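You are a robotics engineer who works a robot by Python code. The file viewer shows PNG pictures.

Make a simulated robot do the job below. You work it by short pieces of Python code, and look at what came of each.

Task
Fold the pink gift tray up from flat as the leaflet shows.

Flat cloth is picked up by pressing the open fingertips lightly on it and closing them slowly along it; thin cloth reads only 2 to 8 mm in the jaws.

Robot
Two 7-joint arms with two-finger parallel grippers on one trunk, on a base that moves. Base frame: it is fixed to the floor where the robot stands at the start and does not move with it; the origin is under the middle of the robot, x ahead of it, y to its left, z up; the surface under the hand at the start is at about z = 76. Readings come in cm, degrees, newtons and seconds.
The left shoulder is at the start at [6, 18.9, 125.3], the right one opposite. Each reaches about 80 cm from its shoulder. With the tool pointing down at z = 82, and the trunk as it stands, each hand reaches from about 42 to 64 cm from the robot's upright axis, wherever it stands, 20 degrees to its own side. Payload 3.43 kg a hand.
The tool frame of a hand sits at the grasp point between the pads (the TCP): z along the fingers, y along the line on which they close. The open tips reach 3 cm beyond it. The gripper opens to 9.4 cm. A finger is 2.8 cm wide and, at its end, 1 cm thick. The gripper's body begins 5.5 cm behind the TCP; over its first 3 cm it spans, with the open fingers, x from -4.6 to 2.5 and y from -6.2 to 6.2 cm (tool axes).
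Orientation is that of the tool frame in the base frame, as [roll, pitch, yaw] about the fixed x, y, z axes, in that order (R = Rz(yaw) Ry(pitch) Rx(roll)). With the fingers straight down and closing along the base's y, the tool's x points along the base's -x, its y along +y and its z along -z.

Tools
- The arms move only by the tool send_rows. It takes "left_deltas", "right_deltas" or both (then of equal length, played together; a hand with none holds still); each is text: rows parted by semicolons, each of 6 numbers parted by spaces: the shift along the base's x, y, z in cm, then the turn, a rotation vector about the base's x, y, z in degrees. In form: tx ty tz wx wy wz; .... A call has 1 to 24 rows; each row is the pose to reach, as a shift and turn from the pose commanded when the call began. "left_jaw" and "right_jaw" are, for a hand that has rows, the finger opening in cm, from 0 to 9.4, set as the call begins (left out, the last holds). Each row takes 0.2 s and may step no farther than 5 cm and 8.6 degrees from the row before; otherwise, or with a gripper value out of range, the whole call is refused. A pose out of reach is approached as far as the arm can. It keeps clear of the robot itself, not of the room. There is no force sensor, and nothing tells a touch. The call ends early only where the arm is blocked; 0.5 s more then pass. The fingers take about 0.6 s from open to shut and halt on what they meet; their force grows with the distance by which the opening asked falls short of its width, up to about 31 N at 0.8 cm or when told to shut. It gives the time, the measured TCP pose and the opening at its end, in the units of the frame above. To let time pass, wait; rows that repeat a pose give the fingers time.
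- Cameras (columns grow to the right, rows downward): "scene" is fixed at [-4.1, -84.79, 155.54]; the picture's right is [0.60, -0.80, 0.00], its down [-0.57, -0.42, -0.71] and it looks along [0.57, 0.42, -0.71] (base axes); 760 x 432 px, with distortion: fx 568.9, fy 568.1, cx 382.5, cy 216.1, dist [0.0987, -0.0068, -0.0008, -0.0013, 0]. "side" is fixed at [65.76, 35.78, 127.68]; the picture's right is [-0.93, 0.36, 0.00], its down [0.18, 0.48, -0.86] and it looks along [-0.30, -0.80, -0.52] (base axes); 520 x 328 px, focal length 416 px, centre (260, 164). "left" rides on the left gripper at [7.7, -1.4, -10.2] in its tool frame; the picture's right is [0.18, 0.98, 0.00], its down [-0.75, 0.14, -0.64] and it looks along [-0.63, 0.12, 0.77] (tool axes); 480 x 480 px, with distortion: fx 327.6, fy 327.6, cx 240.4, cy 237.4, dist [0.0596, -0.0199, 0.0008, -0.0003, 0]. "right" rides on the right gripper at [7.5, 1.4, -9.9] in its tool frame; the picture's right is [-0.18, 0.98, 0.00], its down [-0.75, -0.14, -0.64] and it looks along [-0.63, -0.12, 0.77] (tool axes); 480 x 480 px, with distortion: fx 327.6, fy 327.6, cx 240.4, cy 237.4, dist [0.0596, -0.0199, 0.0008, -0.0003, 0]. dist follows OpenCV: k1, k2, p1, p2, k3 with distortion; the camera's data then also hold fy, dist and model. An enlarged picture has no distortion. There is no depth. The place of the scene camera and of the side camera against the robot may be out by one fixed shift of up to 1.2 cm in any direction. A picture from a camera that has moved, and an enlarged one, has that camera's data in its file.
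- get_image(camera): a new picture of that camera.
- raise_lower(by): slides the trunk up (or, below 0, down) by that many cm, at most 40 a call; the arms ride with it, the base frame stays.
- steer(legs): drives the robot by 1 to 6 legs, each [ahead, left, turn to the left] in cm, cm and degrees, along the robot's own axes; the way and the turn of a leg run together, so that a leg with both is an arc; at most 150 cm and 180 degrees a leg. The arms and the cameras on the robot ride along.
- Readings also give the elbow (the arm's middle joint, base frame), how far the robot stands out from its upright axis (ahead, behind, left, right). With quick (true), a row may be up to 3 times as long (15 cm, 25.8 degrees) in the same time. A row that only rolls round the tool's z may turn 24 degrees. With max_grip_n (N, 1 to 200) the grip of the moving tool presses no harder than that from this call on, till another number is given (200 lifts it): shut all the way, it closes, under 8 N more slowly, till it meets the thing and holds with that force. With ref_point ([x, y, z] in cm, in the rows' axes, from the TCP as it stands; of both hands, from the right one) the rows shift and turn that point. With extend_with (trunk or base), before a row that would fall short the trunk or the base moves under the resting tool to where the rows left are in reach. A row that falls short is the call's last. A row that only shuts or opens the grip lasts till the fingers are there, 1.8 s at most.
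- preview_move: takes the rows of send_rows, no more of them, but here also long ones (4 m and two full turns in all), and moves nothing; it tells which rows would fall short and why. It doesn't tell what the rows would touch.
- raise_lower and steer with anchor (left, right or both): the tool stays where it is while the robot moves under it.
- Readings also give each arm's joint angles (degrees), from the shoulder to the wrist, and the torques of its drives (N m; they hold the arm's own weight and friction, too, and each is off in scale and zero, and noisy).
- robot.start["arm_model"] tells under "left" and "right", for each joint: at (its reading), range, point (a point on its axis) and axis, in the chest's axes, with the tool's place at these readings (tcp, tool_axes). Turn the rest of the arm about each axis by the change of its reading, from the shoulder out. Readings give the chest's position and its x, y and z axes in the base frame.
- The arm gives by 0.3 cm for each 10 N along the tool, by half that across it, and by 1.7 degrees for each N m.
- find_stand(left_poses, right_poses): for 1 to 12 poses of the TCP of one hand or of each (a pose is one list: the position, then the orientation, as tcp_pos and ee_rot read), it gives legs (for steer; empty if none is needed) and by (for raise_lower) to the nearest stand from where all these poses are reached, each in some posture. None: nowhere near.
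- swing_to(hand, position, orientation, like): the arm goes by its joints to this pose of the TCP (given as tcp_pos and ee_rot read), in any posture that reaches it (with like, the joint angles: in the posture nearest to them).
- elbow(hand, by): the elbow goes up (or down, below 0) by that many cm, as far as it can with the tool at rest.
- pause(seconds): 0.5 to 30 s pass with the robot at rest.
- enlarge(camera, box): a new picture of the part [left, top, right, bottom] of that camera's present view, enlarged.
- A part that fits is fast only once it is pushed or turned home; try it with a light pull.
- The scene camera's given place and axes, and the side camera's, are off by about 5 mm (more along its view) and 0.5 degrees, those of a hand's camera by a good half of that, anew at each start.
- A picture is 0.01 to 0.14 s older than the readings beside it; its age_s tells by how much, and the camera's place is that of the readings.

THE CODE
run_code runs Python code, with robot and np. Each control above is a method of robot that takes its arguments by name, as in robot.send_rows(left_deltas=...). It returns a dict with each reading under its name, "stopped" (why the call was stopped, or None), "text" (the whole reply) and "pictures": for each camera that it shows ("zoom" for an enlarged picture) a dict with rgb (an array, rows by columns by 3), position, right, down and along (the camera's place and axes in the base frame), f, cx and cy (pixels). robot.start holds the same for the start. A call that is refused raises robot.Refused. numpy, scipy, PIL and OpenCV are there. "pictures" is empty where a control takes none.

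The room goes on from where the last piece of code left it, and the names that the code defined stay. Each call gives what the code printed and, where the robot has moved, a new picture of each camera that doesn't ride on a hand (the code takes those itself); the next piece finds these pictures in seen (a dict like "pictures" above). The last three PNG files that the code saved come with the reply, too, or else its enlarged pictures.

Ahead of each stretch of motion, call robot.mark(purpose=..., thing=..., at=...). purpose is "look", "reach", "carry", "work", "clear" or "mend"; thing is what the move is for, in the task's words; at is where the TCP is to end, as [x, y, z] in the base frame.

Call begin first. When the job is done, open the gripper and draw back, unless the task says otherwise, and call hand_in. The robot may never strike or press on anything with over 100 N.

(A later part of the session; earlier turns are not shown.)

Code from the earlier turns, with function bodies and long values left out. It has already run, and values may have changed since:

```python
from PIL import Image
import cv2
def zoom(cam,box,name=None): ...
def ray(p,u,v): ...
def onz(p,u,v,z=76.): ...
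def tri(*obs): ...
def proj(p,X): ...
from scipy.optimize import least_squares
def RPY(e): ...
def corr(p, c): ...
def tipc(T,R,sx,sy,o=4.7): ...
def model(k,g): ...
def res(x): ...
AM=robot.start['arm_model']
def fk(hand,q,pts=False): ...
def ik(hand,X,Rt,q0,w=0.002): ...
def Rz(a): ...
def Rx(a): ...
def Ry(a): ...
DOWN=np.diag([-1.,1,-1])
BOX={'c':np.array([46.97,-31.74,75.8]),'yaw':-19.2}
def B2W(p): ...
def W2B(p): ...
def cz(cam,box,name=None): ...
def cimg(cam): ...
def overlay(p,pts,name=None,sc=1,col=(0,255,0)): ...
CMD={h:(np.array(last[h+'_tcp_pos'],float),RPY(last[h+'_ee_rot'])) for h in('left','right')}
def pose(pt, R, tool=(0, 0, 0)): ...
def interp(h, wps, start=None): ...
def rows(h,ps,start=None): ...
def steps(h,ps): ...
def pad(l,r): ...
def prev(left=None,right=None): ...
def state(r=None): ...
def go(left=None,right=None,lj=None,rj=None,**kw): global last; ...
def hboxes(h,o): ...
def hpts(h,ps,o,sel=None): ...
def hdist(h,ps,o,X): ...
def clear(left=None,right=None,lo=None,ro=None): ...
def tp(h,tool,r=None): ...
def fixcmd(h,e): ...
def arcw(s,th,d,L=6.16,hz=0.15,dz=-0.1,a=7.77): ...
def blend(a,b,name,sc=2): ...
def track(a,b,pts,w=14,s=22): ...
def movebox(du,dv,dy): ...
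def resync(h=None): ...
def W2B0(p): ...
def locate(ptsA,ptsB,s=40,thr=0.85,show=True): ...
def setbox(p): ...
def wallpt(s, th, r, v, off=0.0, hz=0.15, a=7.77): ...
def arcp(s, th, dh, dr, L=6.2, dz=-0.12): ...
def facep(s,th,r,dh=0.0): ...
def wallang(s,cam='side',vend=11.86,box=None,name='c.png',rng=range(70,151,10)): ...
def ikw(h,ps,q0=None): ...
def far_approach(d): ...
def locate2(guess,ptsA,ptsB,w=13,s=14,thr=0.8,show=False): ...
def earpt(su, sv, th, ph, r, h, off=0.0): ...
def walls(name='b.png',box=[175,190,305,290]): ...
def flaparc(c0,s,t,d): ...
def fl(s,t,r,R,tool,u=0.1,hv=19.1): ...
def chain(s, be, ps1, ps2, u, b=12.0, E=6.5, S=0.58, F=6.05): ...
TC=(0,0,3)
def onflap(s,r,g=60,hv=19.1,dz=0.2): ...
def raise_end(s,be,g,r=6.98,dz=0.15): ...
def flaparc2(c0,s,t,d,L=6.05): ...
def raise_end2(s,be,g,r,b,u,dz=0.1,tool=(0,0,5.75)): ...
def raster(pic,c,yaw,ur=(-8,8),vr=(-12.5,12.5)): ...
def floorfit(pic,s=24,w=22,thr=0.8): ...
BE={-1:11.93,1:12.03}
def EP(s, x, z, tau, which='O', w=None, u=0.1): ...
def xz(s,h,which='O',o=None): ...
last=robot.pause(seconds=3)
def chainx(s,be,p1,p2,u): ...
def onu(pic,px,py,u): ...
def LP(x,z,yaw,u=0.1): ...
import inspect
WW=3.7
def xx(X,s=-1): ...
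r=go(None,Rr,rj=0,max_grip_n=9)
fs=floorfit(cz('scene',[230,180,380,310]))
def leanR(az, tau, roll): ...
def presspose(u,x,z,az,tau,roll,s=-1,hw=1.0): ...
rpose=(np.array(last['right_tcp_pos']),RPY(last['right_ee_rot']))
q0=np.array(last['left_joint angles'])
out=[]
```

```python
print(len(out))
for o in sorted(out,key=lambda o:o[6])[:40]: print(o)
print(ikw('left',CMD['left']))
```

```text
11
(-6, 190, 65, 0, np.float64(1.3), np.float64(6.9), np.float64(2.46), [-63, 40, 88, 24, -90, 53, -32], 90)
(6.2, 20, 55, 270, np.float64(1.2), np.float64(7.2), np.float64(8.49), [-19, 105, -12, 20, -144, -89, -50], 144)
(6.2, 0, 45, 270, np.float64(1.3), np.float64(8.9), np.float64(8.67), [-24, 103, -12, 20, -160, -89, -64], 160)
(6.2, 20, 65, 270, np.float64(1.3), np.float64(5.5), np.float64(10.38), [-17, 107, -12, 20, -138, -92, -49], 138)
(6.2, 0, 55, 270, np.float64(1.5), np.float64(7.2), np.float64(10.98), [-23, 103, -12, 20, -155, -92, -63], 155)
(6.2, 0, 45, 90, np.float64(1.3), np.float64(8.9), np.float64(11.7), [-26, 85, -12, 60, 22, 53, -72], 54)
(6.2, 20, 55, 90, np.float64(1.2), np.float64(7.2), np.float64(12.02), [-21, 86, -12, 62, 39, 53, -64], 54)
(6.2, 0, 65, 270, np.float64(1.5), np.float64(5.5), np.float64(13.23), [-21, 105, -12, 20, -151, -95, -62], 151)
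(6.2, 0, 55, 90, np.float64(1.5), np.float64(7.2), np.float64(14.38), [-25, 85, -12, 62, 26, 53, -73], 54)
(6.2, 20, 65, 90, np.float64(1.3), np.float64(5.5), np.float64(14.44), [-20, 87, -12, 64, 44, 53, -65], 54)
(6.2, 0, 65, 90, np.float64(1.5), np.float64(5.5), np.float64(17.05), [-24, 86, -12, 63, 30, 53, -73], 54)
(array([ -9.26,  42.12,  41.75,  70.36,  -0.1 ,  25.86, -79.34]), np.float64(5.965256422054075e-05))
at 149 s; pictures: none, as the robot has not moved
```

```python
def hboxes(h,o):
    cy=-1.4 if h=='left' else 1.4
    yb=max(5.0,o/2+1.6)
    B=[([-1.4,o/2,0],[1.4,o/2+1,3]),([-1.4,-o/2-1,0],[1.4,-o/2,3]),([-1.5,o/2,-5.5],[1.5,o/2+1.7,0]),([-1.5,-o/2-1.7,-5.5],[1.5,-o/2,0]),
       ([-4.6,-yb,-8.5],[2.5,yb,-5.5]),([-4.8,-5.0,-12],[3,5.0,-8.5]),([-4.6,-4.6,-18],[4.6,4.6,-12]),([-5.5,-5.5,-25],[5.5,5.5,-18]),([6.3,cy-2,-13.5],[10.8,cy+2,-9.2]),([3,cy-1.5,-15],[7,cy+1.5,-11])]
    return [(np.array(a,float),np.array(b,float)) for a,b in B]
def RP(g,u=0.0,z=1.3,x=0.3):
    # right pinch leaned by g toward +U; tip centre at (u,z)
    return pose([u,-(BE[-1]-x),z],Ry(g)@DOWN,TC)
out=[]
for g in(0,15,25):
  rp_=RP(g,u=-0.05*g,z=1.3+0.012*g);qr,er=ikw('right',rp_);print(g,np.round(qr),round(er,2), W2B(rp_[0]))
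  for up in(-6.2,):
    for az in(90,110,130,150,170,190,210):
      for tau in(25,35,45,55):
        for roll in(0,90,180,270):
          ps_=presspose(up,0.45,6.6,az,tau,roll)
          d=hdist('right',rp_,1.4,hpts('left',ps_,0.0))
          if d>0.8:
            q,e=ikw('left',ps_)
            out.append((g,up,az,tau,roll,float(round(d,1)),float(round(e,2)),np.round(q).astype(int).tolist(),int(np.abs(q-q0).max())))
for o in sorted(out,key=lambda o:(o[0],o[-1])):
    if o[6]<0.1: print(o)
```

```text
0 [-10.  62.  16.  84.   0.  19.   8.] 0.0 [ -0.   -11.63   4.3 ]
15 [-9. 72.  8. 71.  3. 44.  5.] 0.0 [  0.03 -11.63   4.38]
25 [ -8.  85. -12.  76.   4.  53.   4.] 1.17 [  0.02 -11.63   4.32]
(15, -6.2, 210, 45, 0, 1.9, 0.0, [-61, 54, 42, 54, -62, 53, -38], 62)
(15, -6.2, 170, 55, 180, 1.4, 0.0, [-59, 39, 65, 66, 57, -49, -10], 74)
(15, -6.2, 170, 55, 270, 1.3, 0.0, [-59, 46, 50, 79, 53, -52, -95], 77)
(15, -6.2, 190, 45, 0, 1.9, 0.0, [-60, 37, 71, 45, -79, 43, -40], 79)
(15, -6.2, 190, 55, 270, 1.6, 0.0, [-64, 57, 34, 77, 84, -53, -105], 83)
(15, -6.2, 190, 55, 180, 1.9, 0.0, [-64, 51, 47, 66, 87, -52, -19], 86)
(15, -6.2, 190, 55, 0, 3.5, 0.0, [-64, 43, 68, 45, -87, 52, -29], 87)
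(15, -6.2, 110, 55, 0, 1.7, 0.0, [-25, 34, 73, 62, -50, -48, -170], 89)
(15, -6.2, 190, 55, 90, 1.6, 0.0, [-64, 50, 50, 63, -93, 52, -111], 93)
(15, -6.2, 170, 45, 0, 1.5, 0.01, [-55, 23, 93, 37, -102, 32, -40], 102)
(15, -6.2, 210, 55, 270, 1.6, 0.0, [-64, 68, 23, 65, 111, -61, -118], 110)
(15, -6.2, 210, 55, 180, 1.8, 0.0, [-64, 64, 31, 58, 112, -61, -30], 111)
(15, -6.2, 170, 55, 0, 3.1, 0.01, [-59, 28, 93, 37, -113, 43, -25], 113)
(15, -6.2, 150, 45, 0, 1.0, 0.01, [-47, 18, 93, 48, -149, 26, -15], 149)
(15, -6.2, 170, 55, 90, 1.2, 0.0, [-59, 30, 86, 46, 64, -45, 70], 149)
(25, -6.2, 210, 35, 0, 1.5, 0.0, [-57, 48, 48, 52, -54, 45, -49], 54)
(25, -6.2, 210, 45, 0, 3.2, 0.0, [-61, 54, 42, 54, -62, 53, -38], 62)
(25, -6.2, 170, 45, 180, 1.9, 0.0, [-55, 36, 59, 71, 59, -37, -16], 64)
(25, -6.2, 210, 45, 90, 1.7, 0.0, [-61, 57, 35, 61, -64, 52, -126], 64)
(25, -6.2, 170, 45, 270, 1.7, 0.0, [-55, 45, 43, 84, 54, -40, -99], 65)
(25, -6.2, 190, 35, 0, 1.5, 0.0, [-55, 34, 68, 48, -68, 35, -54], 68)
(25, -6.2, 150, 45, 180, 1.0, 0.0, [-47, 28, 71, 69, 24, -34, -6], 73)
(25, -6.2, 170, 55, 180, 3.7, 0.0, [-59, 39, 65, 66, 57, -49, -10], 74)
(25, -6.2, 170, 35, 0, 1.2, 0.0, [-52, 21, 91, 34, -76, 24, -68], 76)
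(25, -6.2, 110, 55, 270, 1.0, 0.0, [-25, 42, 57, 76, -46, -52, -86], 77)
(25, -6.2, 130, 55, 270, 1.5, 0.0, [-36, 34, 70, 73, -13, -52, -89], 77)
(25, -6.2, 150, 55, 180, 2.7, 0.0, [-49, 32, 75, 68, 22, -49, -3], 77)
(25, -6.2, 170, 55, 270, 3.5, 0.0, [-59, 46, 50, 79, 53, -52, -95], 77)
(25, -6.2, 150, 55, 270, 2.4, 0.0, [-49, 36, 66, 75, 21, -53, -91], 78)
(25, -6.2, 190, 45, 0, 3.4, 0.0, [-60, 37, 71, 45, -79, 43, -40], 79)
(25, -6.2, 130, 55, 180, 1.9, 0.0, [-36, 37, 65, 77, -13, -54, 0], 80)
(25, -6.2, 90, 55, 0, 1.3, 0.0, [-19, 47, 55, 64, -81, -51, -162], 81)
(25, -6.2, 190, 55, 270, 3.8, 0.0, [-64, 57, 34, 77, 84, -53, -105], 83)
(25, -6.2, 190, 45, 270, 2.0, 0.0, [-60, 55, 29, 82, 86, -42, -110], 85)
(25, -6.2, 190, 55, 180, 4.1, 0.0, [-64, 51, 47, 66, 87, -52, -19], 86)
(25, -6.2, 190, 55, 0, 4.5, 0.0, [-64, 43, 68, 45, -87, 52, -29], 87)
(25, -6.2, 190, 45, 90, 2.0, 0.0, [-60, 45, 50, 65, -88, 42, -119], 88)
(25, -6.2, 110, 55, 0, 2.0, 0.0, [-25, 34, 73, 62, -50, -48, -170], 89)
(25, -6.2, 130, 45, 0, 1.2, 0.06, [-37, 18, 93, 49, -20, -25, -170], 89)
(25, -6.2, 190, 45, 180, 2.3, 0.0, [-60, 49, 42, 72, 90, -42, -25], 89)
(25, -6.2, 190, 55, 90, 3.8, 0.0, [-64, 50, 50, 63, -93, 52, -111], 93)
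(25, -6.2, 170, 45, 0, 3.1, 0.01, [-55, 23, 93, 37, -102, 32, -40], 102)
(25, -6.2, 210, 55, 270, 3.5, 0.0, [-64, 68, 23, 65, 111, -61, -118], 110)
(25, -6.2, 210, 55, 180, 3.8, 0.0, [-64, 64, 31, 58, 112, -61, -30], 111)
(25, -6.2, 170, 55, 0, 4.5, 0.01, [-59, 28, 93, 37, -113, 43, -25], 113)
(25, -6.2, 210, 45, 270, 1.7, 0.0, [-61, 63, 21, 71, 114, -51, -122], 113)
(25, -6.2, 210, 45, 180, 2.1, 0.0, [-61, 59, 30, 65, 116, -51, -34], 115)
(25, -6.2, 110, 55, 180, 1.3, 0.01, [-25, 26, 93, 41, 123, 42, -160], 122)
(25, -6.2, 110, 55, 90, 1.0, 0.0, [-25, 35, 73, 63, 130, 48, -80], 129)
(25, -6.2, 170, 45, 90, 1.6, 0.0, [-55, 26, 83, 49, 71, -33, 59], 139)
(25, -6.2, 150, 45, 0, 2.2, 0.01, [-47, 18, 93, 48, -149, 26, -15], 149)
(25, -6.2, 170, 55, 90, 3.4, 0.0, [-59, 30, 86, 46, 64, -45, 70], 149)
(25, -6.2, 150, 55, 90, 2.4, 0.0, [-49, 25, 87, 56, 24, -44, 84], 164)
at 149 s; pictures: none, as the robot has not moved
```

```python
PC=(0,0,-0.4)   # middle of the pads' contact
EDGE=(2.5,0,-5.5)
def RPc(g,zc,u=0.1,x=0.3,s=-1): return pose([u,s*(BE[s]-x),zc],Ry(-g)@DOWN,PC)
def edgeof(ps): return W2B(ps[0]+ps[1]@np.array(EDGE))
for g in(0,20,35,40):
    ps_=RPc(g,4.8);print(g,'edge',edgeof(ps_),'tip',W2B(ps_[0]+ps_[1]@np.array(TC)),np.round(ikw('right',ps_)[0]))
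Rr=interp('right',[(4,RPc(20,4.7)),(8,RPc(40,5.0))])
prev(None,Rr)
print(clear(None,Rr).min())
Xc=np.array([W2B(p) for p in hpts('right',Rr[-1],1.4,sel=[8,9])]);print(Xc.min(0),Xc.max(0))
print(tp('right',PC), W2B(CMD['right'][0]+CMD['right'][1]@np.array(PC)))
# body front edge from the hand camera
pr=cimg('right');o,d=ray(pr,240,285);Rm=RPY(last['right_ee_rot']);ot=Rm.T@(o-np.array(last['right_tcp_pos']));dt=Rm.T@d
print(ot,[ot+dt*(zz-ot[2])/dt[2] for zz in(-5.5,-5.3)])
Image.fromarray(cv2.resize(pr['rgb'],None,fx=2,fy=2,interpolation=cv2.INTER_CUBIC)).save('a.png')
ps=cz('scene',[310,225,375,295]);Rm=RPY(last['right_ee_rot'])
overlay(ps,np.array([np.array(last['right_tcp_pos'])+Rm@np.array([x_,y_,-5.5]) for x_ in(2.5,-2.5) for y_ in(-5,-2.5,0,2.5,5)]),'b.png',1)
```

```text
0 edge [ -2.4  -11.63   9.9 ] tip [  0.1  -11.63   1.4 ] [-10.  62.  15.  84.   0.  19.   8.]
20 edge [ -3.99 -11.63   8.74] tip [  1.26 -11.63   1.61] [-11.  56.  22.  96.  13. -15.  -3.]
35 edge [ -4.87 -11.63   7.54] tip [  2.05 -11.63   2.01] [-13.  55.  32.  97.  10. -38.   1.]
40 edge [ -5.09 -11.63   7.1 ] tip [  2.29 -11.63   2.2 ] [-13.  55.  35.  96.  11. -46.   2.]
R steps (np.float64(0.1), np.float64(5.0)) 8
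every row is in reach
12.876539939821884
[-16.59 -12.23   4.8 ] [-9.01 -8.23 14.26]
[ -0.04 -11.64   4.53] [  0.09 -11.6    4.35]
[  8.15   1.47 -10.52] [array([ 2.63,  0.4 , -5.5 ]), array([ 2.41,  0.35, -5.3 ])]
at 149 s; pictures: scene, side, a.png, b.png
```

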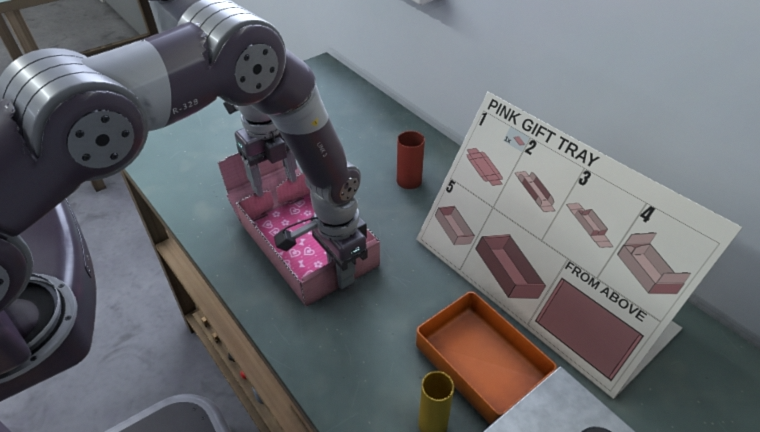

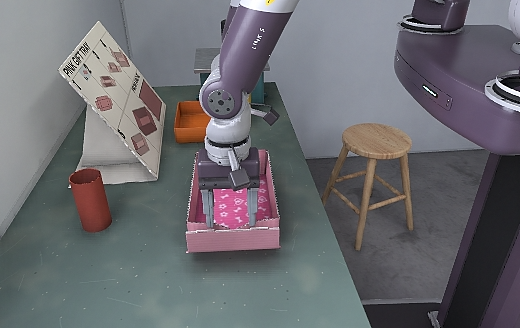

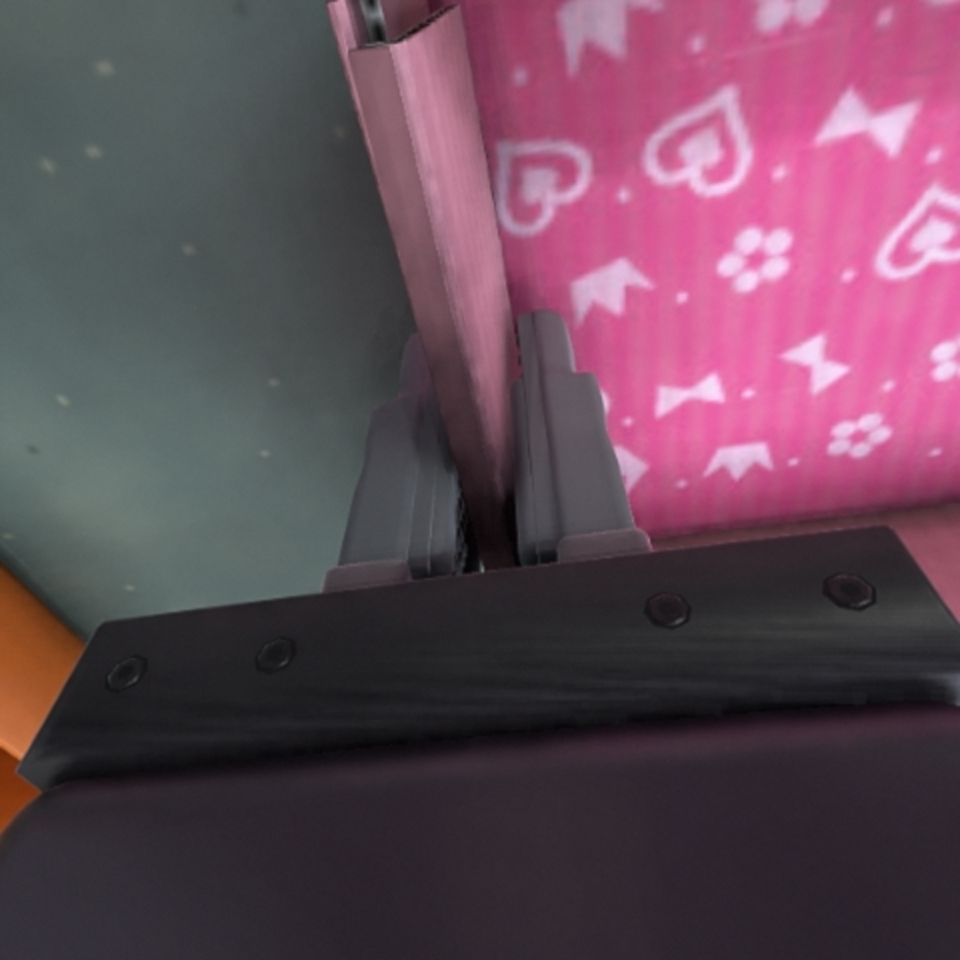

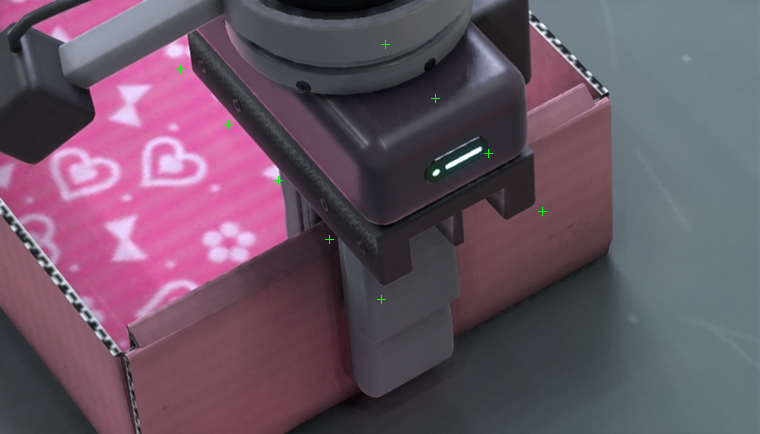

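```python
Rr=interp('right',[(4,RPc(20,4.6)),(8,RPc(40,4.95))])
robot.mark(purpose='work',thing='top of the right inner wall of the gift tray',at=[float(v) for v in Rr[-1][0]])
r=go(None,Rr)
print('edge',tp('right',EDGE),'tip',tp('right',TC))
fs=floorfit(cz('scene',[230,180,380,310]))
pzr=cimg('right');Image.fromarray(cv2.resize(pzr['rgb'],None,fx=2,fy=2,interpolation=cv2.INTER_CUBIC)).save('a.png')
pzs=cz('scene',[262,218,392,318],'b.png')
pzd=cz('side',[240,130,300,185],'c.png')
```

```text
left tcp(box) [ 0.25 12.23  9.08] err [ 0.04 -0.04  0.63] roterr [-0.2  -0.3  -0.42] open 6.0 q [-9, 42, 41, 72, 0, 25, -80] tq [0.74, -6.63, -2.24, -1.32, 0.01, -0.14, 0.15]
right tcp(box) [  0.15 -11.65   4.27] err [-0.21 -0.02 -0.37] roterr [-0.46 -0.1  -0.48] open 1.33 q [-14, 25, 96, 43, -159, 25, 170] tq [-0.73, -8.18, -6.81, -2.58, -0.18, 0.63, -0.14]
t 152.1 stopped None chest z 117.89
edge [ -5.3  -11.59   6.87] tip [  2.08 -11.69   1.98]
shift [-0.06 -0.06 -0.36] n 17 med 0.013 at [3.59 5.3 ]
at 152 s; pictures: scene, side, a.png, b.png, c.png
```

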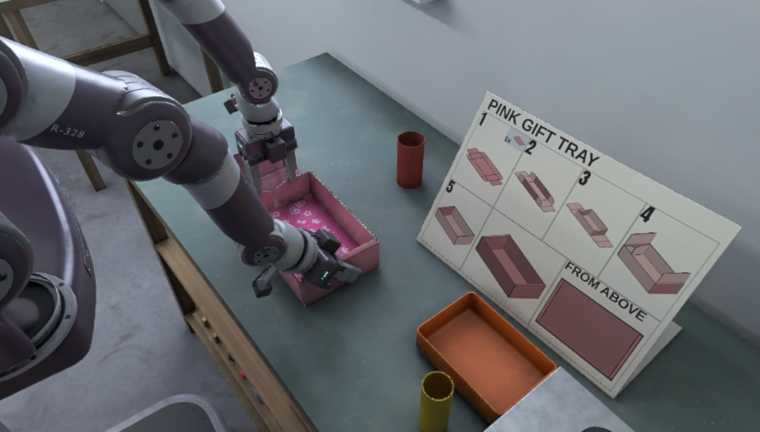

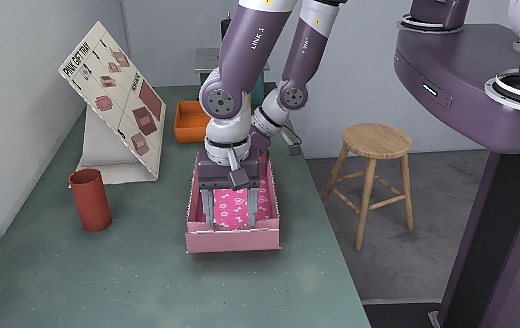

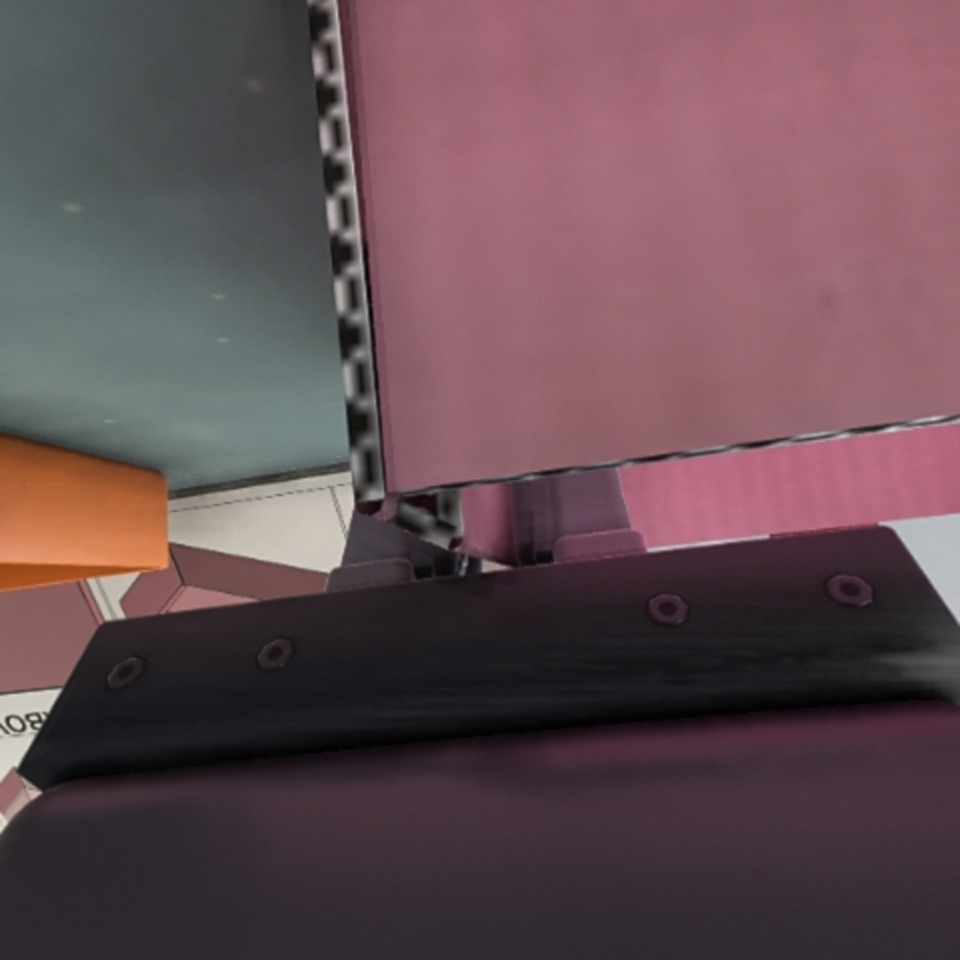

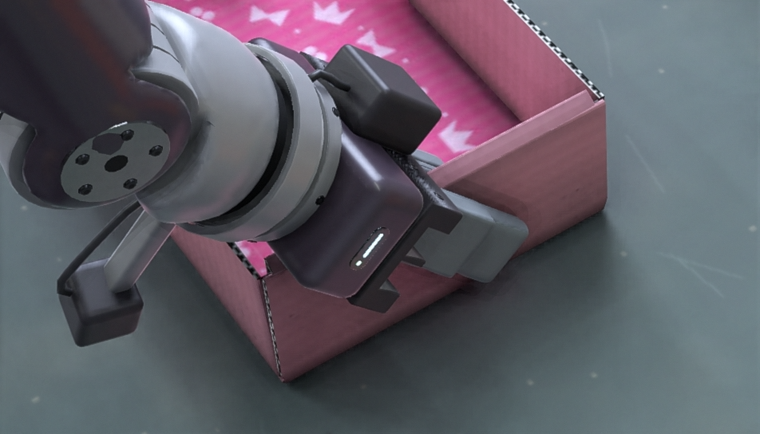

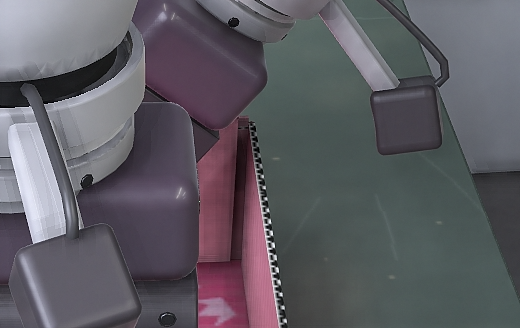

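```python
pz0=cz('right',[160,215,280,305],'a.png')
Rr=interp('right',[(4,RPc(40,3.75))])
prev(None,Rr)
robot.mark(purpose='work',thing='top of the right inner wall, pressed down into its slots',at=[float(v) for v in Rr[-1][0]])
r=go(None,Rr)
print(r['text'][:60],'...',r['text'][-200:])
print('edge',tp('right',EDGE),'tip',tp('right',TC))
pz1=cz('right',[160,215,280,305],'b.png')
pzs=cz('scene',[345,225,390,275],'c.png')
```

```text
R steps (np.float64(0.3), np.float64(0.0)) 4
every row is in reach
left tcp(box) [ 0.24 12.22  9.08] err [ 0.03 -0.06  0.63] roterr [-0.3  -0.4  -0.42] open 6.0 q [-9, 42, 41, 71, 1, 25, -80] tq [1.29, -5.84, -0.95, 0.06, -0.03, 0.64, 0.11]
right tcp(box) [  0.1  -11.7    4.06] err [-0.25 -0.07  0.62] roterr [-0.38 -0.   -0.32] open 1.33 q [-14, 28, 92, 45, -160, 26, 172] tq [-0.32, -1.78, -0.83, 0.83, -0.15, -1.22, -0.11]
t 153.2 stopped None chest z 118.13
time: 153.2
left_tcp_pos: [49.88, -19.72, 85.08]
left_ee_rot ...  y, heading: [0.81, -16.02, -18.8]
stands out: [51.9, 25.8, 26.7, 26.9]
chest position: [1.16, -15.93, 118.13]
chest axes: [[0.9455, -0.3256, 0.0015], [0.3256, 0.9455, 0.0002], [-0.0015, 0.0003, 1.0]]
edge [ -5.35 -11.65   6.67] tip [  2.03 -11.73   1.76]
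at 153 s; pictures: scene, side, a.png, b.png, c.png
```

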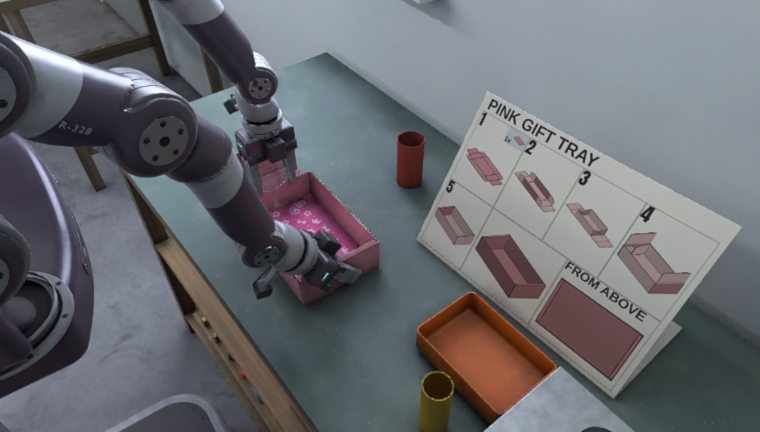

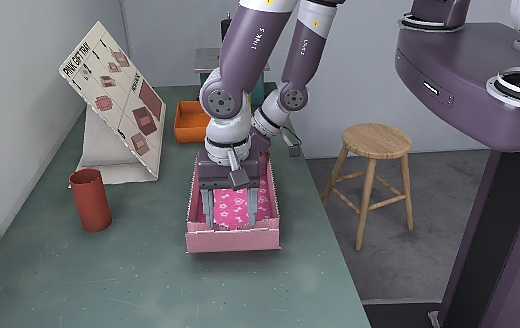

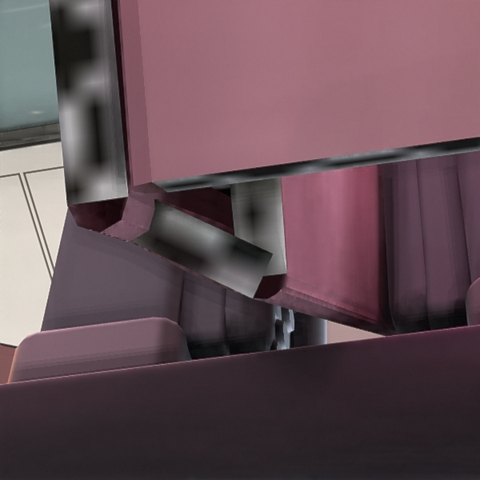

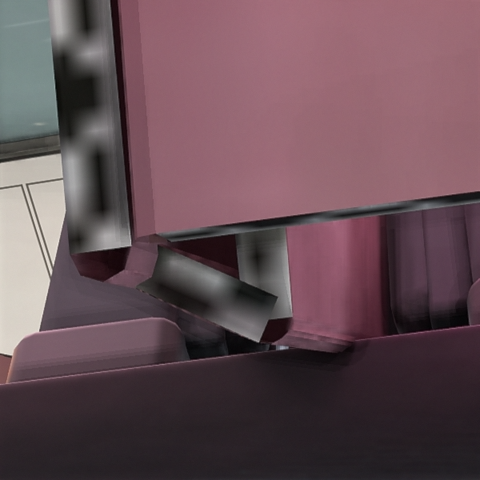

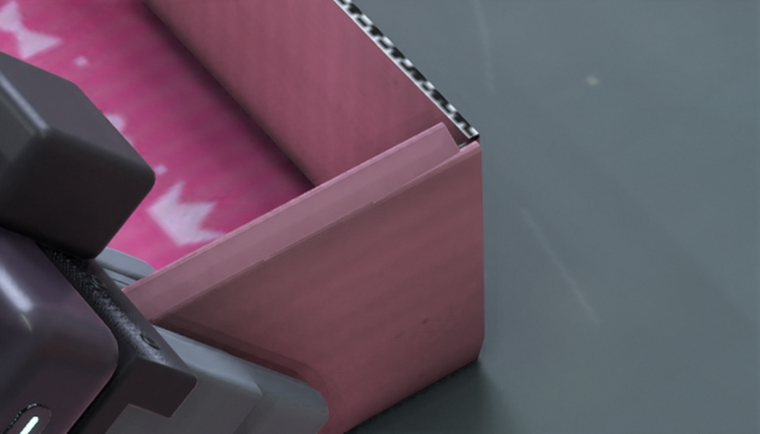

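```python
Rr=[RPc(40,4.15),RPc(40,4.3),RPc(40,4.3),RPc(40,4.1),RPc(40,3.85),RPc(40,3.65)]
robot.mark(purpose='work',thing='right inner wall, squeezed and pressed down into its slots',at=[float(v) for v in Rr[-1][0]])
r=go(None,Rr,rj=0,max_grip_n=200)
print(r['text'][:60],'...',r['text'][-100:])
print('edge',tp('right',EDGE),'tip',tp('right',TC))
pz1=cz('right',[160,215,280,305],'a.png')
pzs=cz('scene',[345,225,390,275],'b.png')
pzd=cz('side',[250,142,286,178],'c.png')
```

```text
left tcp(box) [ 0.24 12.22  9.08] err [ 0.03 -0.06  0.63] roterr [-0.3  -0.4  -0.42] open 6.0 q [-9, 42, 41, 71, 0, 25, -80] tq [0.78, -6.41, -1.7, -0.22, 0.05, 0.76, 0.08]
right tcp(box) [  0.1  -11.69   4.04] err [-0.26 -0.06  0.7 ] roterr [-0.23  0.3  -0.39] open 1.24 q [-14, 28, 92, 45, -161, 26, 172] tq [-1.34, -0.93, -1.17, 0.66, -0.02, -1.39, -0.14]
t 154.5 stopped None chest z 118.13
time: 154.5
left_tcp_pos: [49.88, -19.72, 85.08]
left_ee_rot ... 4, 118.13]
chest axes: [[0.9455, -0.3257, 0.0017], [0.3257, 0.9455, 0.0004], [-0.0018, 0.0002, 1.0]]
edge [ -5.34 -11.64   6.67] tip [  2.02 -11.71   1.73]
at 155 s; pictures: scene, side, a.png, b.png, c.png
```

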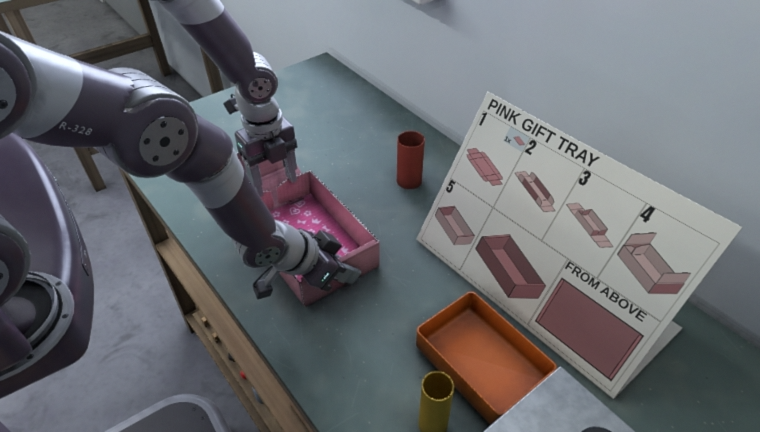

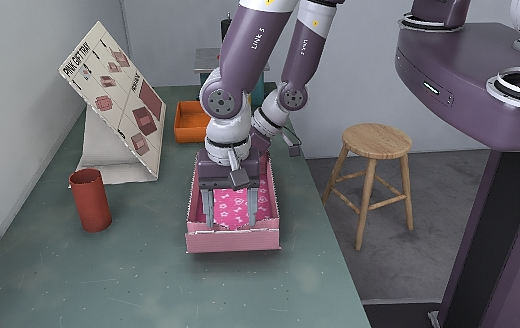

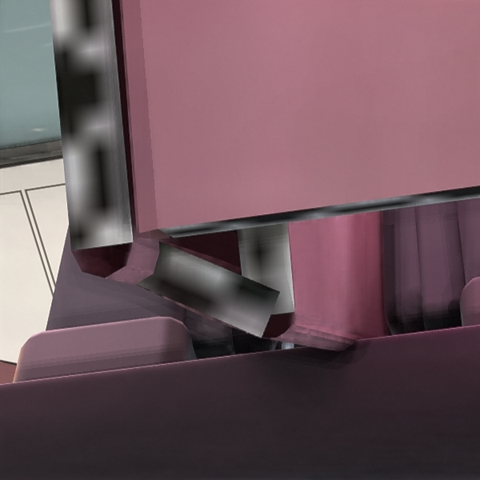

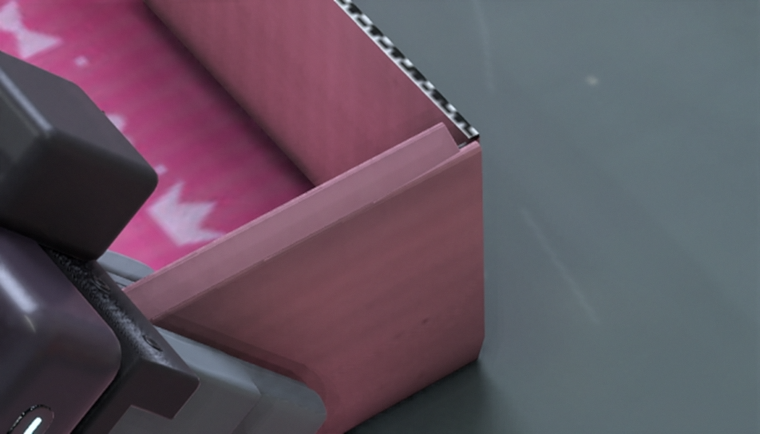

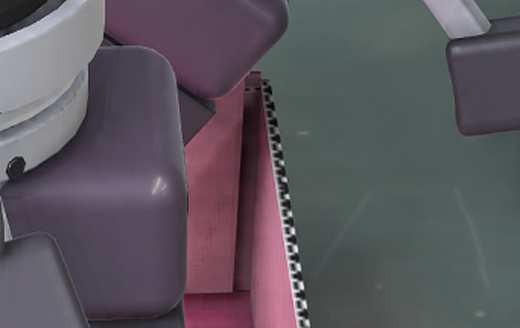

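```python
Rr=[RPc(40,3.6),RPc(40,3.55),RPc(40,3.55)]
r=go(None,Rr,rj=0,max_grip_n=3)
print(r['text'][:60],'...',r['text'][-100:])
print('edge',tp('right',EDGE),'tip',tp('right',TC))
pz1=cz('right',[160,215,280,305],'a.png')
pzs=cz('scene',[345,225,390,275],'b.png')
pzd=cz('side',[250,142,286,178],'c.png')
```

```text
left tcp(box) [ 0.24 12.22  9.08] err [ 0.03 -0.06  0.63] roterr [-0.3  -0.4  -0.42] open 6.0 q [-9, 42, 41, 71, 0, 25, -80] tq [1.32, -6.19, -1.24, -0.41, 0.06, 0.53, 0.14]
right tcp(box) [  0.14 -11.54   3.72] err [-0.22  0.09  0.48] roterr [-0.23  1.   -0.79] open 1.45 q [-14, 29, 92, 45, -160, 25, 172] tq [-1.14, -1.61, -0.78, 0.74, 0.04, -0.97, -0.18]
t 155.4 stopped None chest z 118.11
time: 155.4
left_tcp_pos: [49.88, -19.72, 85.08]
left_ee_rot ... 5.95, 118.11]
chest axes: [[0.9455, -0.3255, 0.0012], [0.3255, 0.9455, 0.0004], [-0.0013, 0.0, 1.0]]
edge [ -5.27 -11.46   6.42] tip [  2.02 -11.58   1.39]
at 155 s; pictures: scene, side, a.png, b.png, c.png
```

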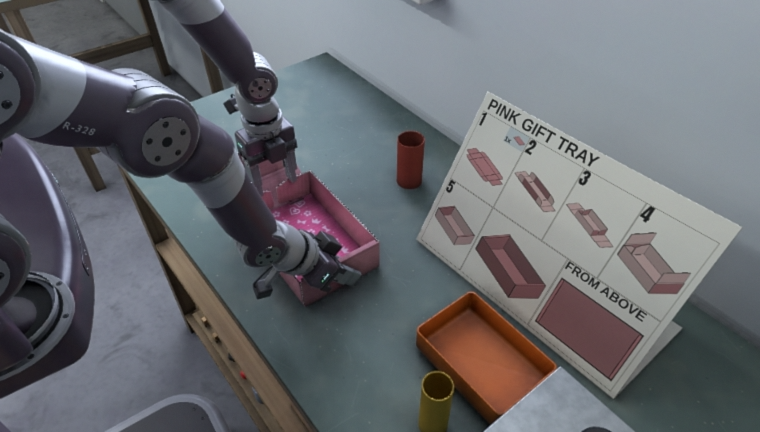

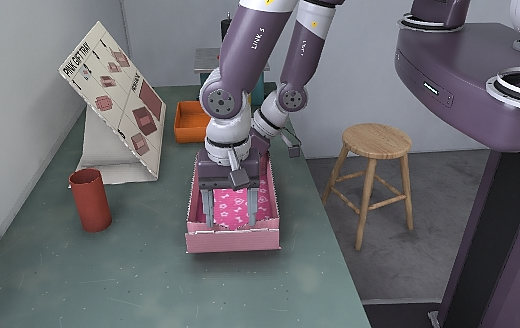

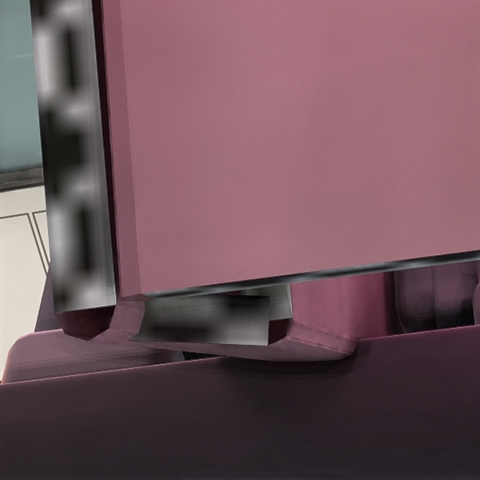

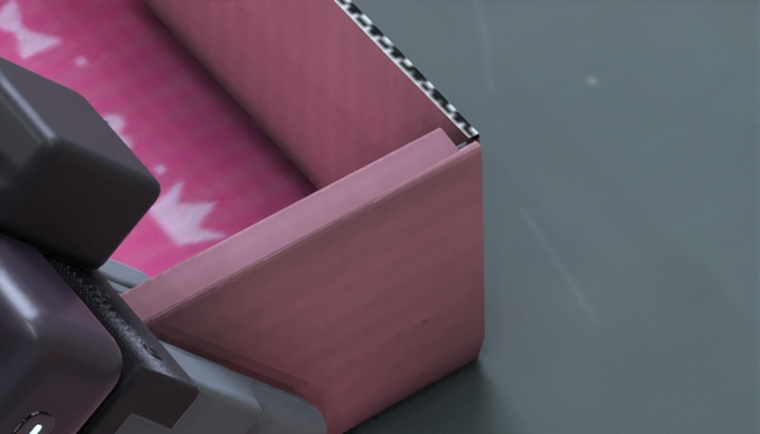

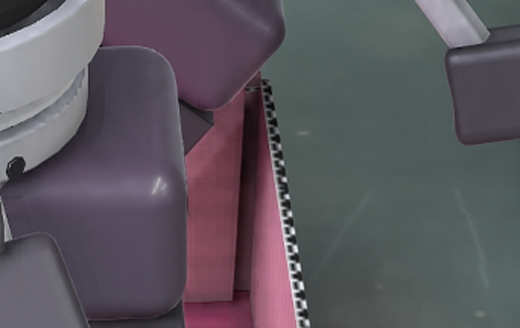

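```python
Rr=[RPc(40,3.35,x=0.42),RPc(40,3.2,x=0.42)]
r=go(None,Rr,rj=2.0)
print('edge',tp('right',EDGE),'tip',tp('right',TC))
pz1=cz('right',[160,215,280,305],'a.png')
pzs=cz('scene',[345,225,390,275],'b.png')
pzd=cz('side',[250,142,286,178],'c.png')
```

```text
left tcp(box) [ 0.24 12.22  9.08] err [ 0.03 -0.06  0.63] roterr [-0.2  -0.4  -0.42] open 6.0 q [-9, 42, 41, 71, 0, 25, -80] tq [0.56, -6.07, -1.56, 0.17, 0.0, 0.78, 0.11]
right tcp(box) [  0.11 -11.54   3.57] err [-0.24 -0.03  0.68] roterr [ 0.01  1.6  -0.4 ] open 1.9 q [-14, 29, 92, 45, -161, 24, 172] tq [-1.1, -0.72, -0.08, 0.79, -0.1, -1.05, 0.01]
t 156.5 stopped None chest z 118.12
edge [ -5.26 -11.5    6.33] tip [  1.98 -11.55   1.22]
at 156 s; pictures: scene, side, a.png, b.png, c.png
```

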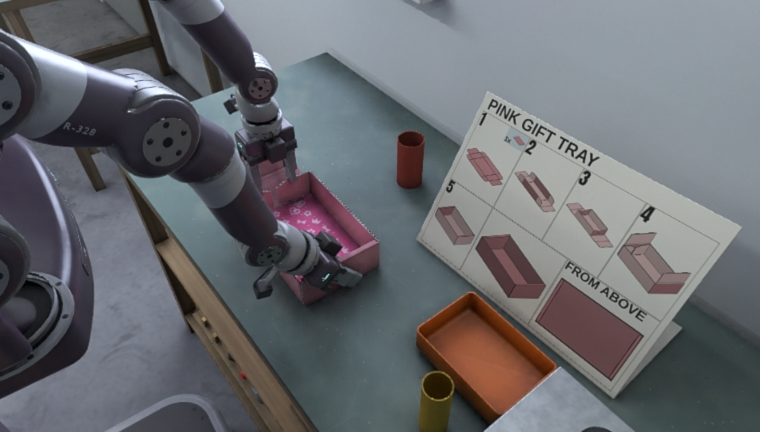

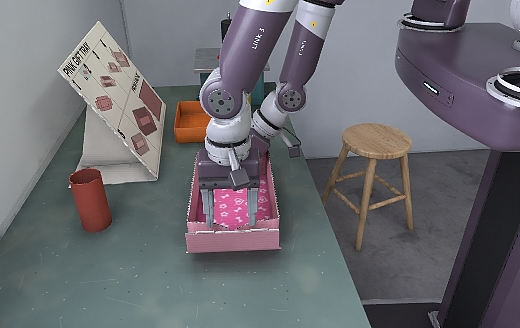

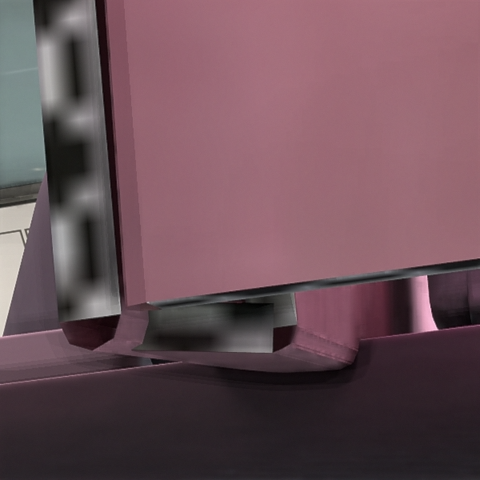

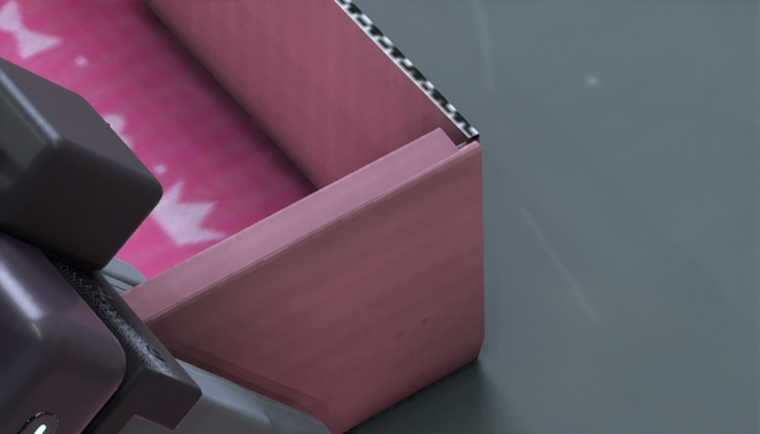

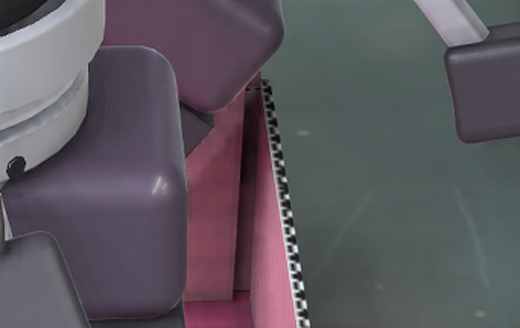

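```python
pa=cz('scene',[200,135,290,225]);pb=cz('side',[170,200,300,270]);pl=cimg('left')
pts=np.array([B2W(q) for u in(-7.3,7.3) for q in chainx(1,42,20,25,u)])
overlay(pa,pts,'a.png',1);overlay(pb,pts,'b.png',1);overlay(pl,pts,'c.png',2)
print(chainx(1,42,20,25,0))
```

```text
[array([ 0.  , 12.03,  0.15]), array([ 0.  , 16.82,  4.47]), array([ 0. , 17.1,  5. ]), array([ 0.  , 17.42, 10.99])]
at 156 s; pictures: a.png, b.png, c.png
```

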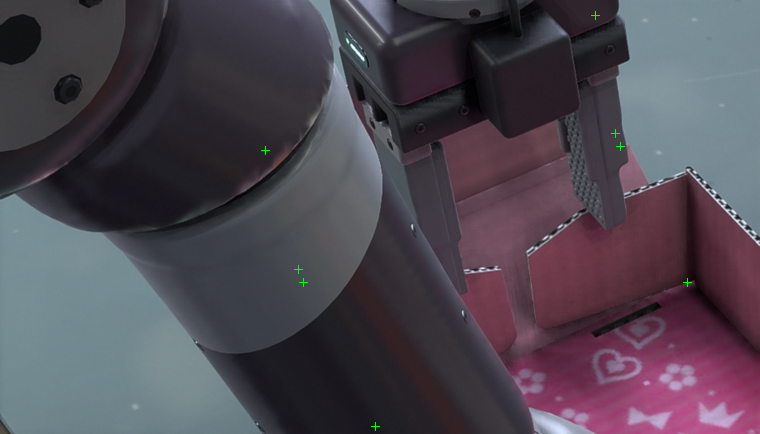

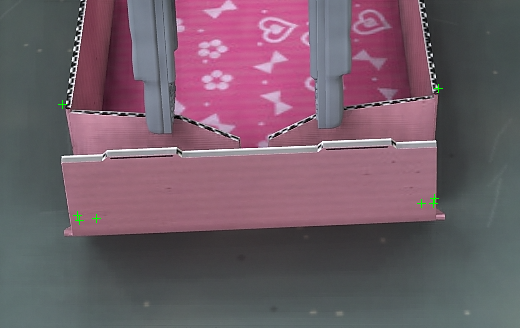

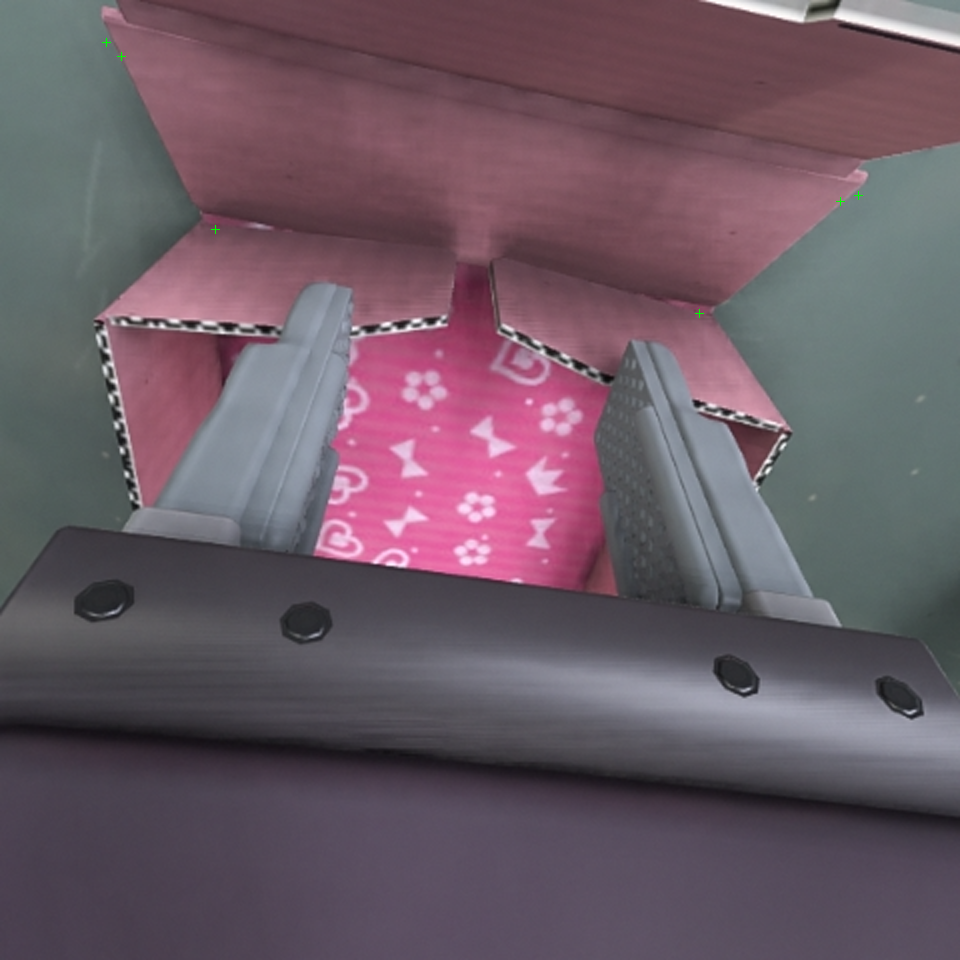

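```python
for nm,obs in dict(far=[(pb,64,232),(pl,866/2,178/2)],near=[(pb,445,217),(pl,103/2,15/2)]).items():
    X,e=tri(*obs);print(nm,xx(X,1),e)
def fit(p):
    be,p1,p2,hw=p;r_=[]
    for u,px in((1,(62,157)),(-1,(436,142))): r_+=list(proj(pb,np.array([B2W(chainx(1,be,p1,p2,u*hw)[3])]))[0]-px)
    for u,px in((1,(64,232)),(-1,(445,217))): r_+=list(proj(pb,np.array([B2W(chainx(1,be,p1,p2,u*7.78)[1])]))[0]-px)
    return np.r_[r_,(p1-p2)*0.1,(hw-7.3)*20]
s_=least_squares(fit,[35,20,20,7.3]);print(s_.x,s_.fun,chainx(1,*s_.x[:3],0))
# ears
for nm,obs in dict(farear=[(pb,240,140),(pl,499/2,330/2)],nearear=[(pb,270,139),(pl,447/2,322/2)]).items():
    X,e=tri(*obs);print(nm,xx(X,1),e)
```

```text
far [ 7.84 -5.21  4.17] [0.07, 0.07]
near [-7.7  -5.29  4.1 ] [0.04, 0.04]
[37.33 15.7  16.46  7.14] [ 1.45  0.81  3.8  -1.14  3.29  1.47  0.61 -1.48 -0.08 -3.13] [array([ 0.  , 12.03,  0.15]), array([ 0.  , 17.16,  4.06]), array([ 0.  , 17.52,  4.54]), array([ 0.  , 19.62, 10.16])]
farear [ 0.67 -0.84  4.99] [0.01, 0.01]
nearear [-0.6  -0.81  4.95] [0.02, 0.02]
at 156 s; pictures: none, as the robot has not moved
```

```python
def EQ(s,x,z,tau,g,which='O',w=None,u=0.1,hw=1.1):
    # like EP, leaned by g toward the robot about the closing axis; reference is the tip's lowest corner
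    w=WW if w is None else w
    y=s*w/2 if which=='O' else(-s*w/2 if which=='I' else 0)
    return pose([u,s*(BE[s]-x),z],Rx(-s*tau)@Ry(-g)@DOWN,(hw*min(1,g/12),y,3))
WW=4.2
for g0 in(0,25,40):
    path=[EQ(1,-13,7.2,35,g0),EQ(1,-6.7,6.55,35,g0),EQ(1,-0.25,5.2,35,g0),EQ(1,-0.3,4.2,18,(g0+40)/2,u=0.6),EQ(1,-0.33,3.0,0,40,u=1.2),EQ(1,0.3,0.5,0,40,'C',u=1.3)]
    for seed in([-9,42,41,71,-60,40,60],[-9,42,41,71,60,40,-60],[-9,42,41,71,120,-40,-120],[-9,42,41,71,-60,-40,60]):
        q=np.array(seed,float);o=[]
        for p_ in path:
            q,e=ikw('left',p_,q);o.append(str(np.round(q).astype(int).tolist())+('!' if e>0.05 else ''))
        print(g0,' '.join(o))
print(last['right_elbow'],last['left_elbow'],last["left joints allow a turn about the tool's z of"] if "left joints allow a turn about the tool's z of" in last else '')
```

```text
0 [24, 57, 22, 76, -136, -50, 122] [16, 55, 25, 79, -128, -45, 121] [7, 55, 27, 79, -119, -41, 120] [-3, 25, 76, 58, -87, -15, 98] [-18, 23, 93, 49, -150, 26, 168] [-15, 29, 93, 43, -155, 27, 170]!
0 [24, 51, 35, 66, 42, 52, -56] [16, 49, 38, 68, 50, 47, -56] [7, 49, 41, 68, 57, 43, -56] [-3, 23, 82, 51, 83, 15, -72] [-18, 23, 93, 49, 30, -26, -12] [-15, 29, 93, 44, 24, -27, -9]
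0 [24, 57, 22, 76, 44, 50, -58] [16, 55, 25, 79, 52, 45, -59] [7, 55, 27, 79, 61, 41, -60] [-3, 25, 76, 58, 93, 15, -82] [-18, 23, 93, 49, 30, -26, -12] [-15, 29, 93, 44, 24, -27, -9]
0 [24, 55, 26, 72, -137, -50, 122] [16, 53, 29, 75, -129, -45, 122] [7, 53, 32, 75, -120, -41, 121] [-3, 24, 78, 55, -91, -15, 102] [-18, 23, 93, 49, -150, 26, 168] [-15, 29, 93, 43, -155, 27, 170]!
25 [28, 44, 39, 86, -90, -41, 76] [18, 41, 45, 87, -76, -40, 70] [7, 41, 49, 85, -62, -39, 66] [-5, 35, 58, 83, -21, -33, 34] [-18, 43, 54, 84, 19, -40, 0] [-15, 48, 54, 80, 16, -42, 1]
25 [28, 33, 61, 68, 82, 41, -94] [18, 29, 68, 68, 95, 38, -98] [7, 28, 73, 65, 108, 36, -101] [-5, 17, 93, 52, 145, 20, -131] [-8, 21, 93, 47, 162, 17, -155]! [-6, 28, 93, 42, 162, 20, -157]!
25 [28, 44, 39, 86, 90, 41, -105] [18, 41, 45, 87, 104, 40, -110] [7, 41, 49, 85, 118, 39, -114] [-5, 35, 58, 83, 159, 33, -146] [-8, 21, 93, 47, 162, 17, -155]! [-6, 28, 93, 42, 162, 20, -157]!
25 [28, 44, 39, 86, -90, -41, 75] [18, 41, 44, 87, -76, -40, 70] [7, 41, 49, 85, -62, -39, 66] [-5, 35, 58, 83, -21, -33, 34] [-18, 43, 54, 84, 19, -40, 0] [-15, 48, 54, 80, 16, -42, 1]
40 [29, 35, 60, 81, -65, -49, 53] [18, 33, 64, 82, -51, -50, 48] [4, 34, 67, 80, -37, -52, 47] [-7, 32, 67, 80, -12, -42, 27] [-18, 40, 59, 80, 20, -38, -1] [-15, 45, 60, 76, 17, -40, 0]
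40 [29, 25, 78, 65, 109, 46, -118] [18, 22, 84, 65, 123, 46, -123] [4, 23, 87, 62, 139, 45, -126] [-6, 18, 93, 57, 162, 31, -147]! [-8, 21, 93, 47, 162, 17, -155]! [-6, 28, 93, 42, 162, 20, -157]!
40 [29, 35, 60, 81, 115, 49, -127] [18, 33, 64, 82, 129, 50, -132] [4, 34, 67, 80, 143, 52, -133] [-6, 18, 93, 57, 162, 31, -147]! [-8, 21, 93, 47, 162, 17, -155]! [-6, 28, 93, 42, 162, 20, -157]!
40 [29, 38, 54, 85, -64, -50, 50] [18, 36, 58, 86, -50, -52, 46] [4, 38, 61, 84, -36, -54, 45] [-7, 36, 61, 85, -12, -44, 26] [-18, 43, 54, 84, 19, -40, 0] [-15, 47, 54, 80, 16, -42, 1]
[20.19, -37.21, 120.82] [36.63, -12.81, 128.31]
at 156 s; pictures: none, as the robot has not moved
```

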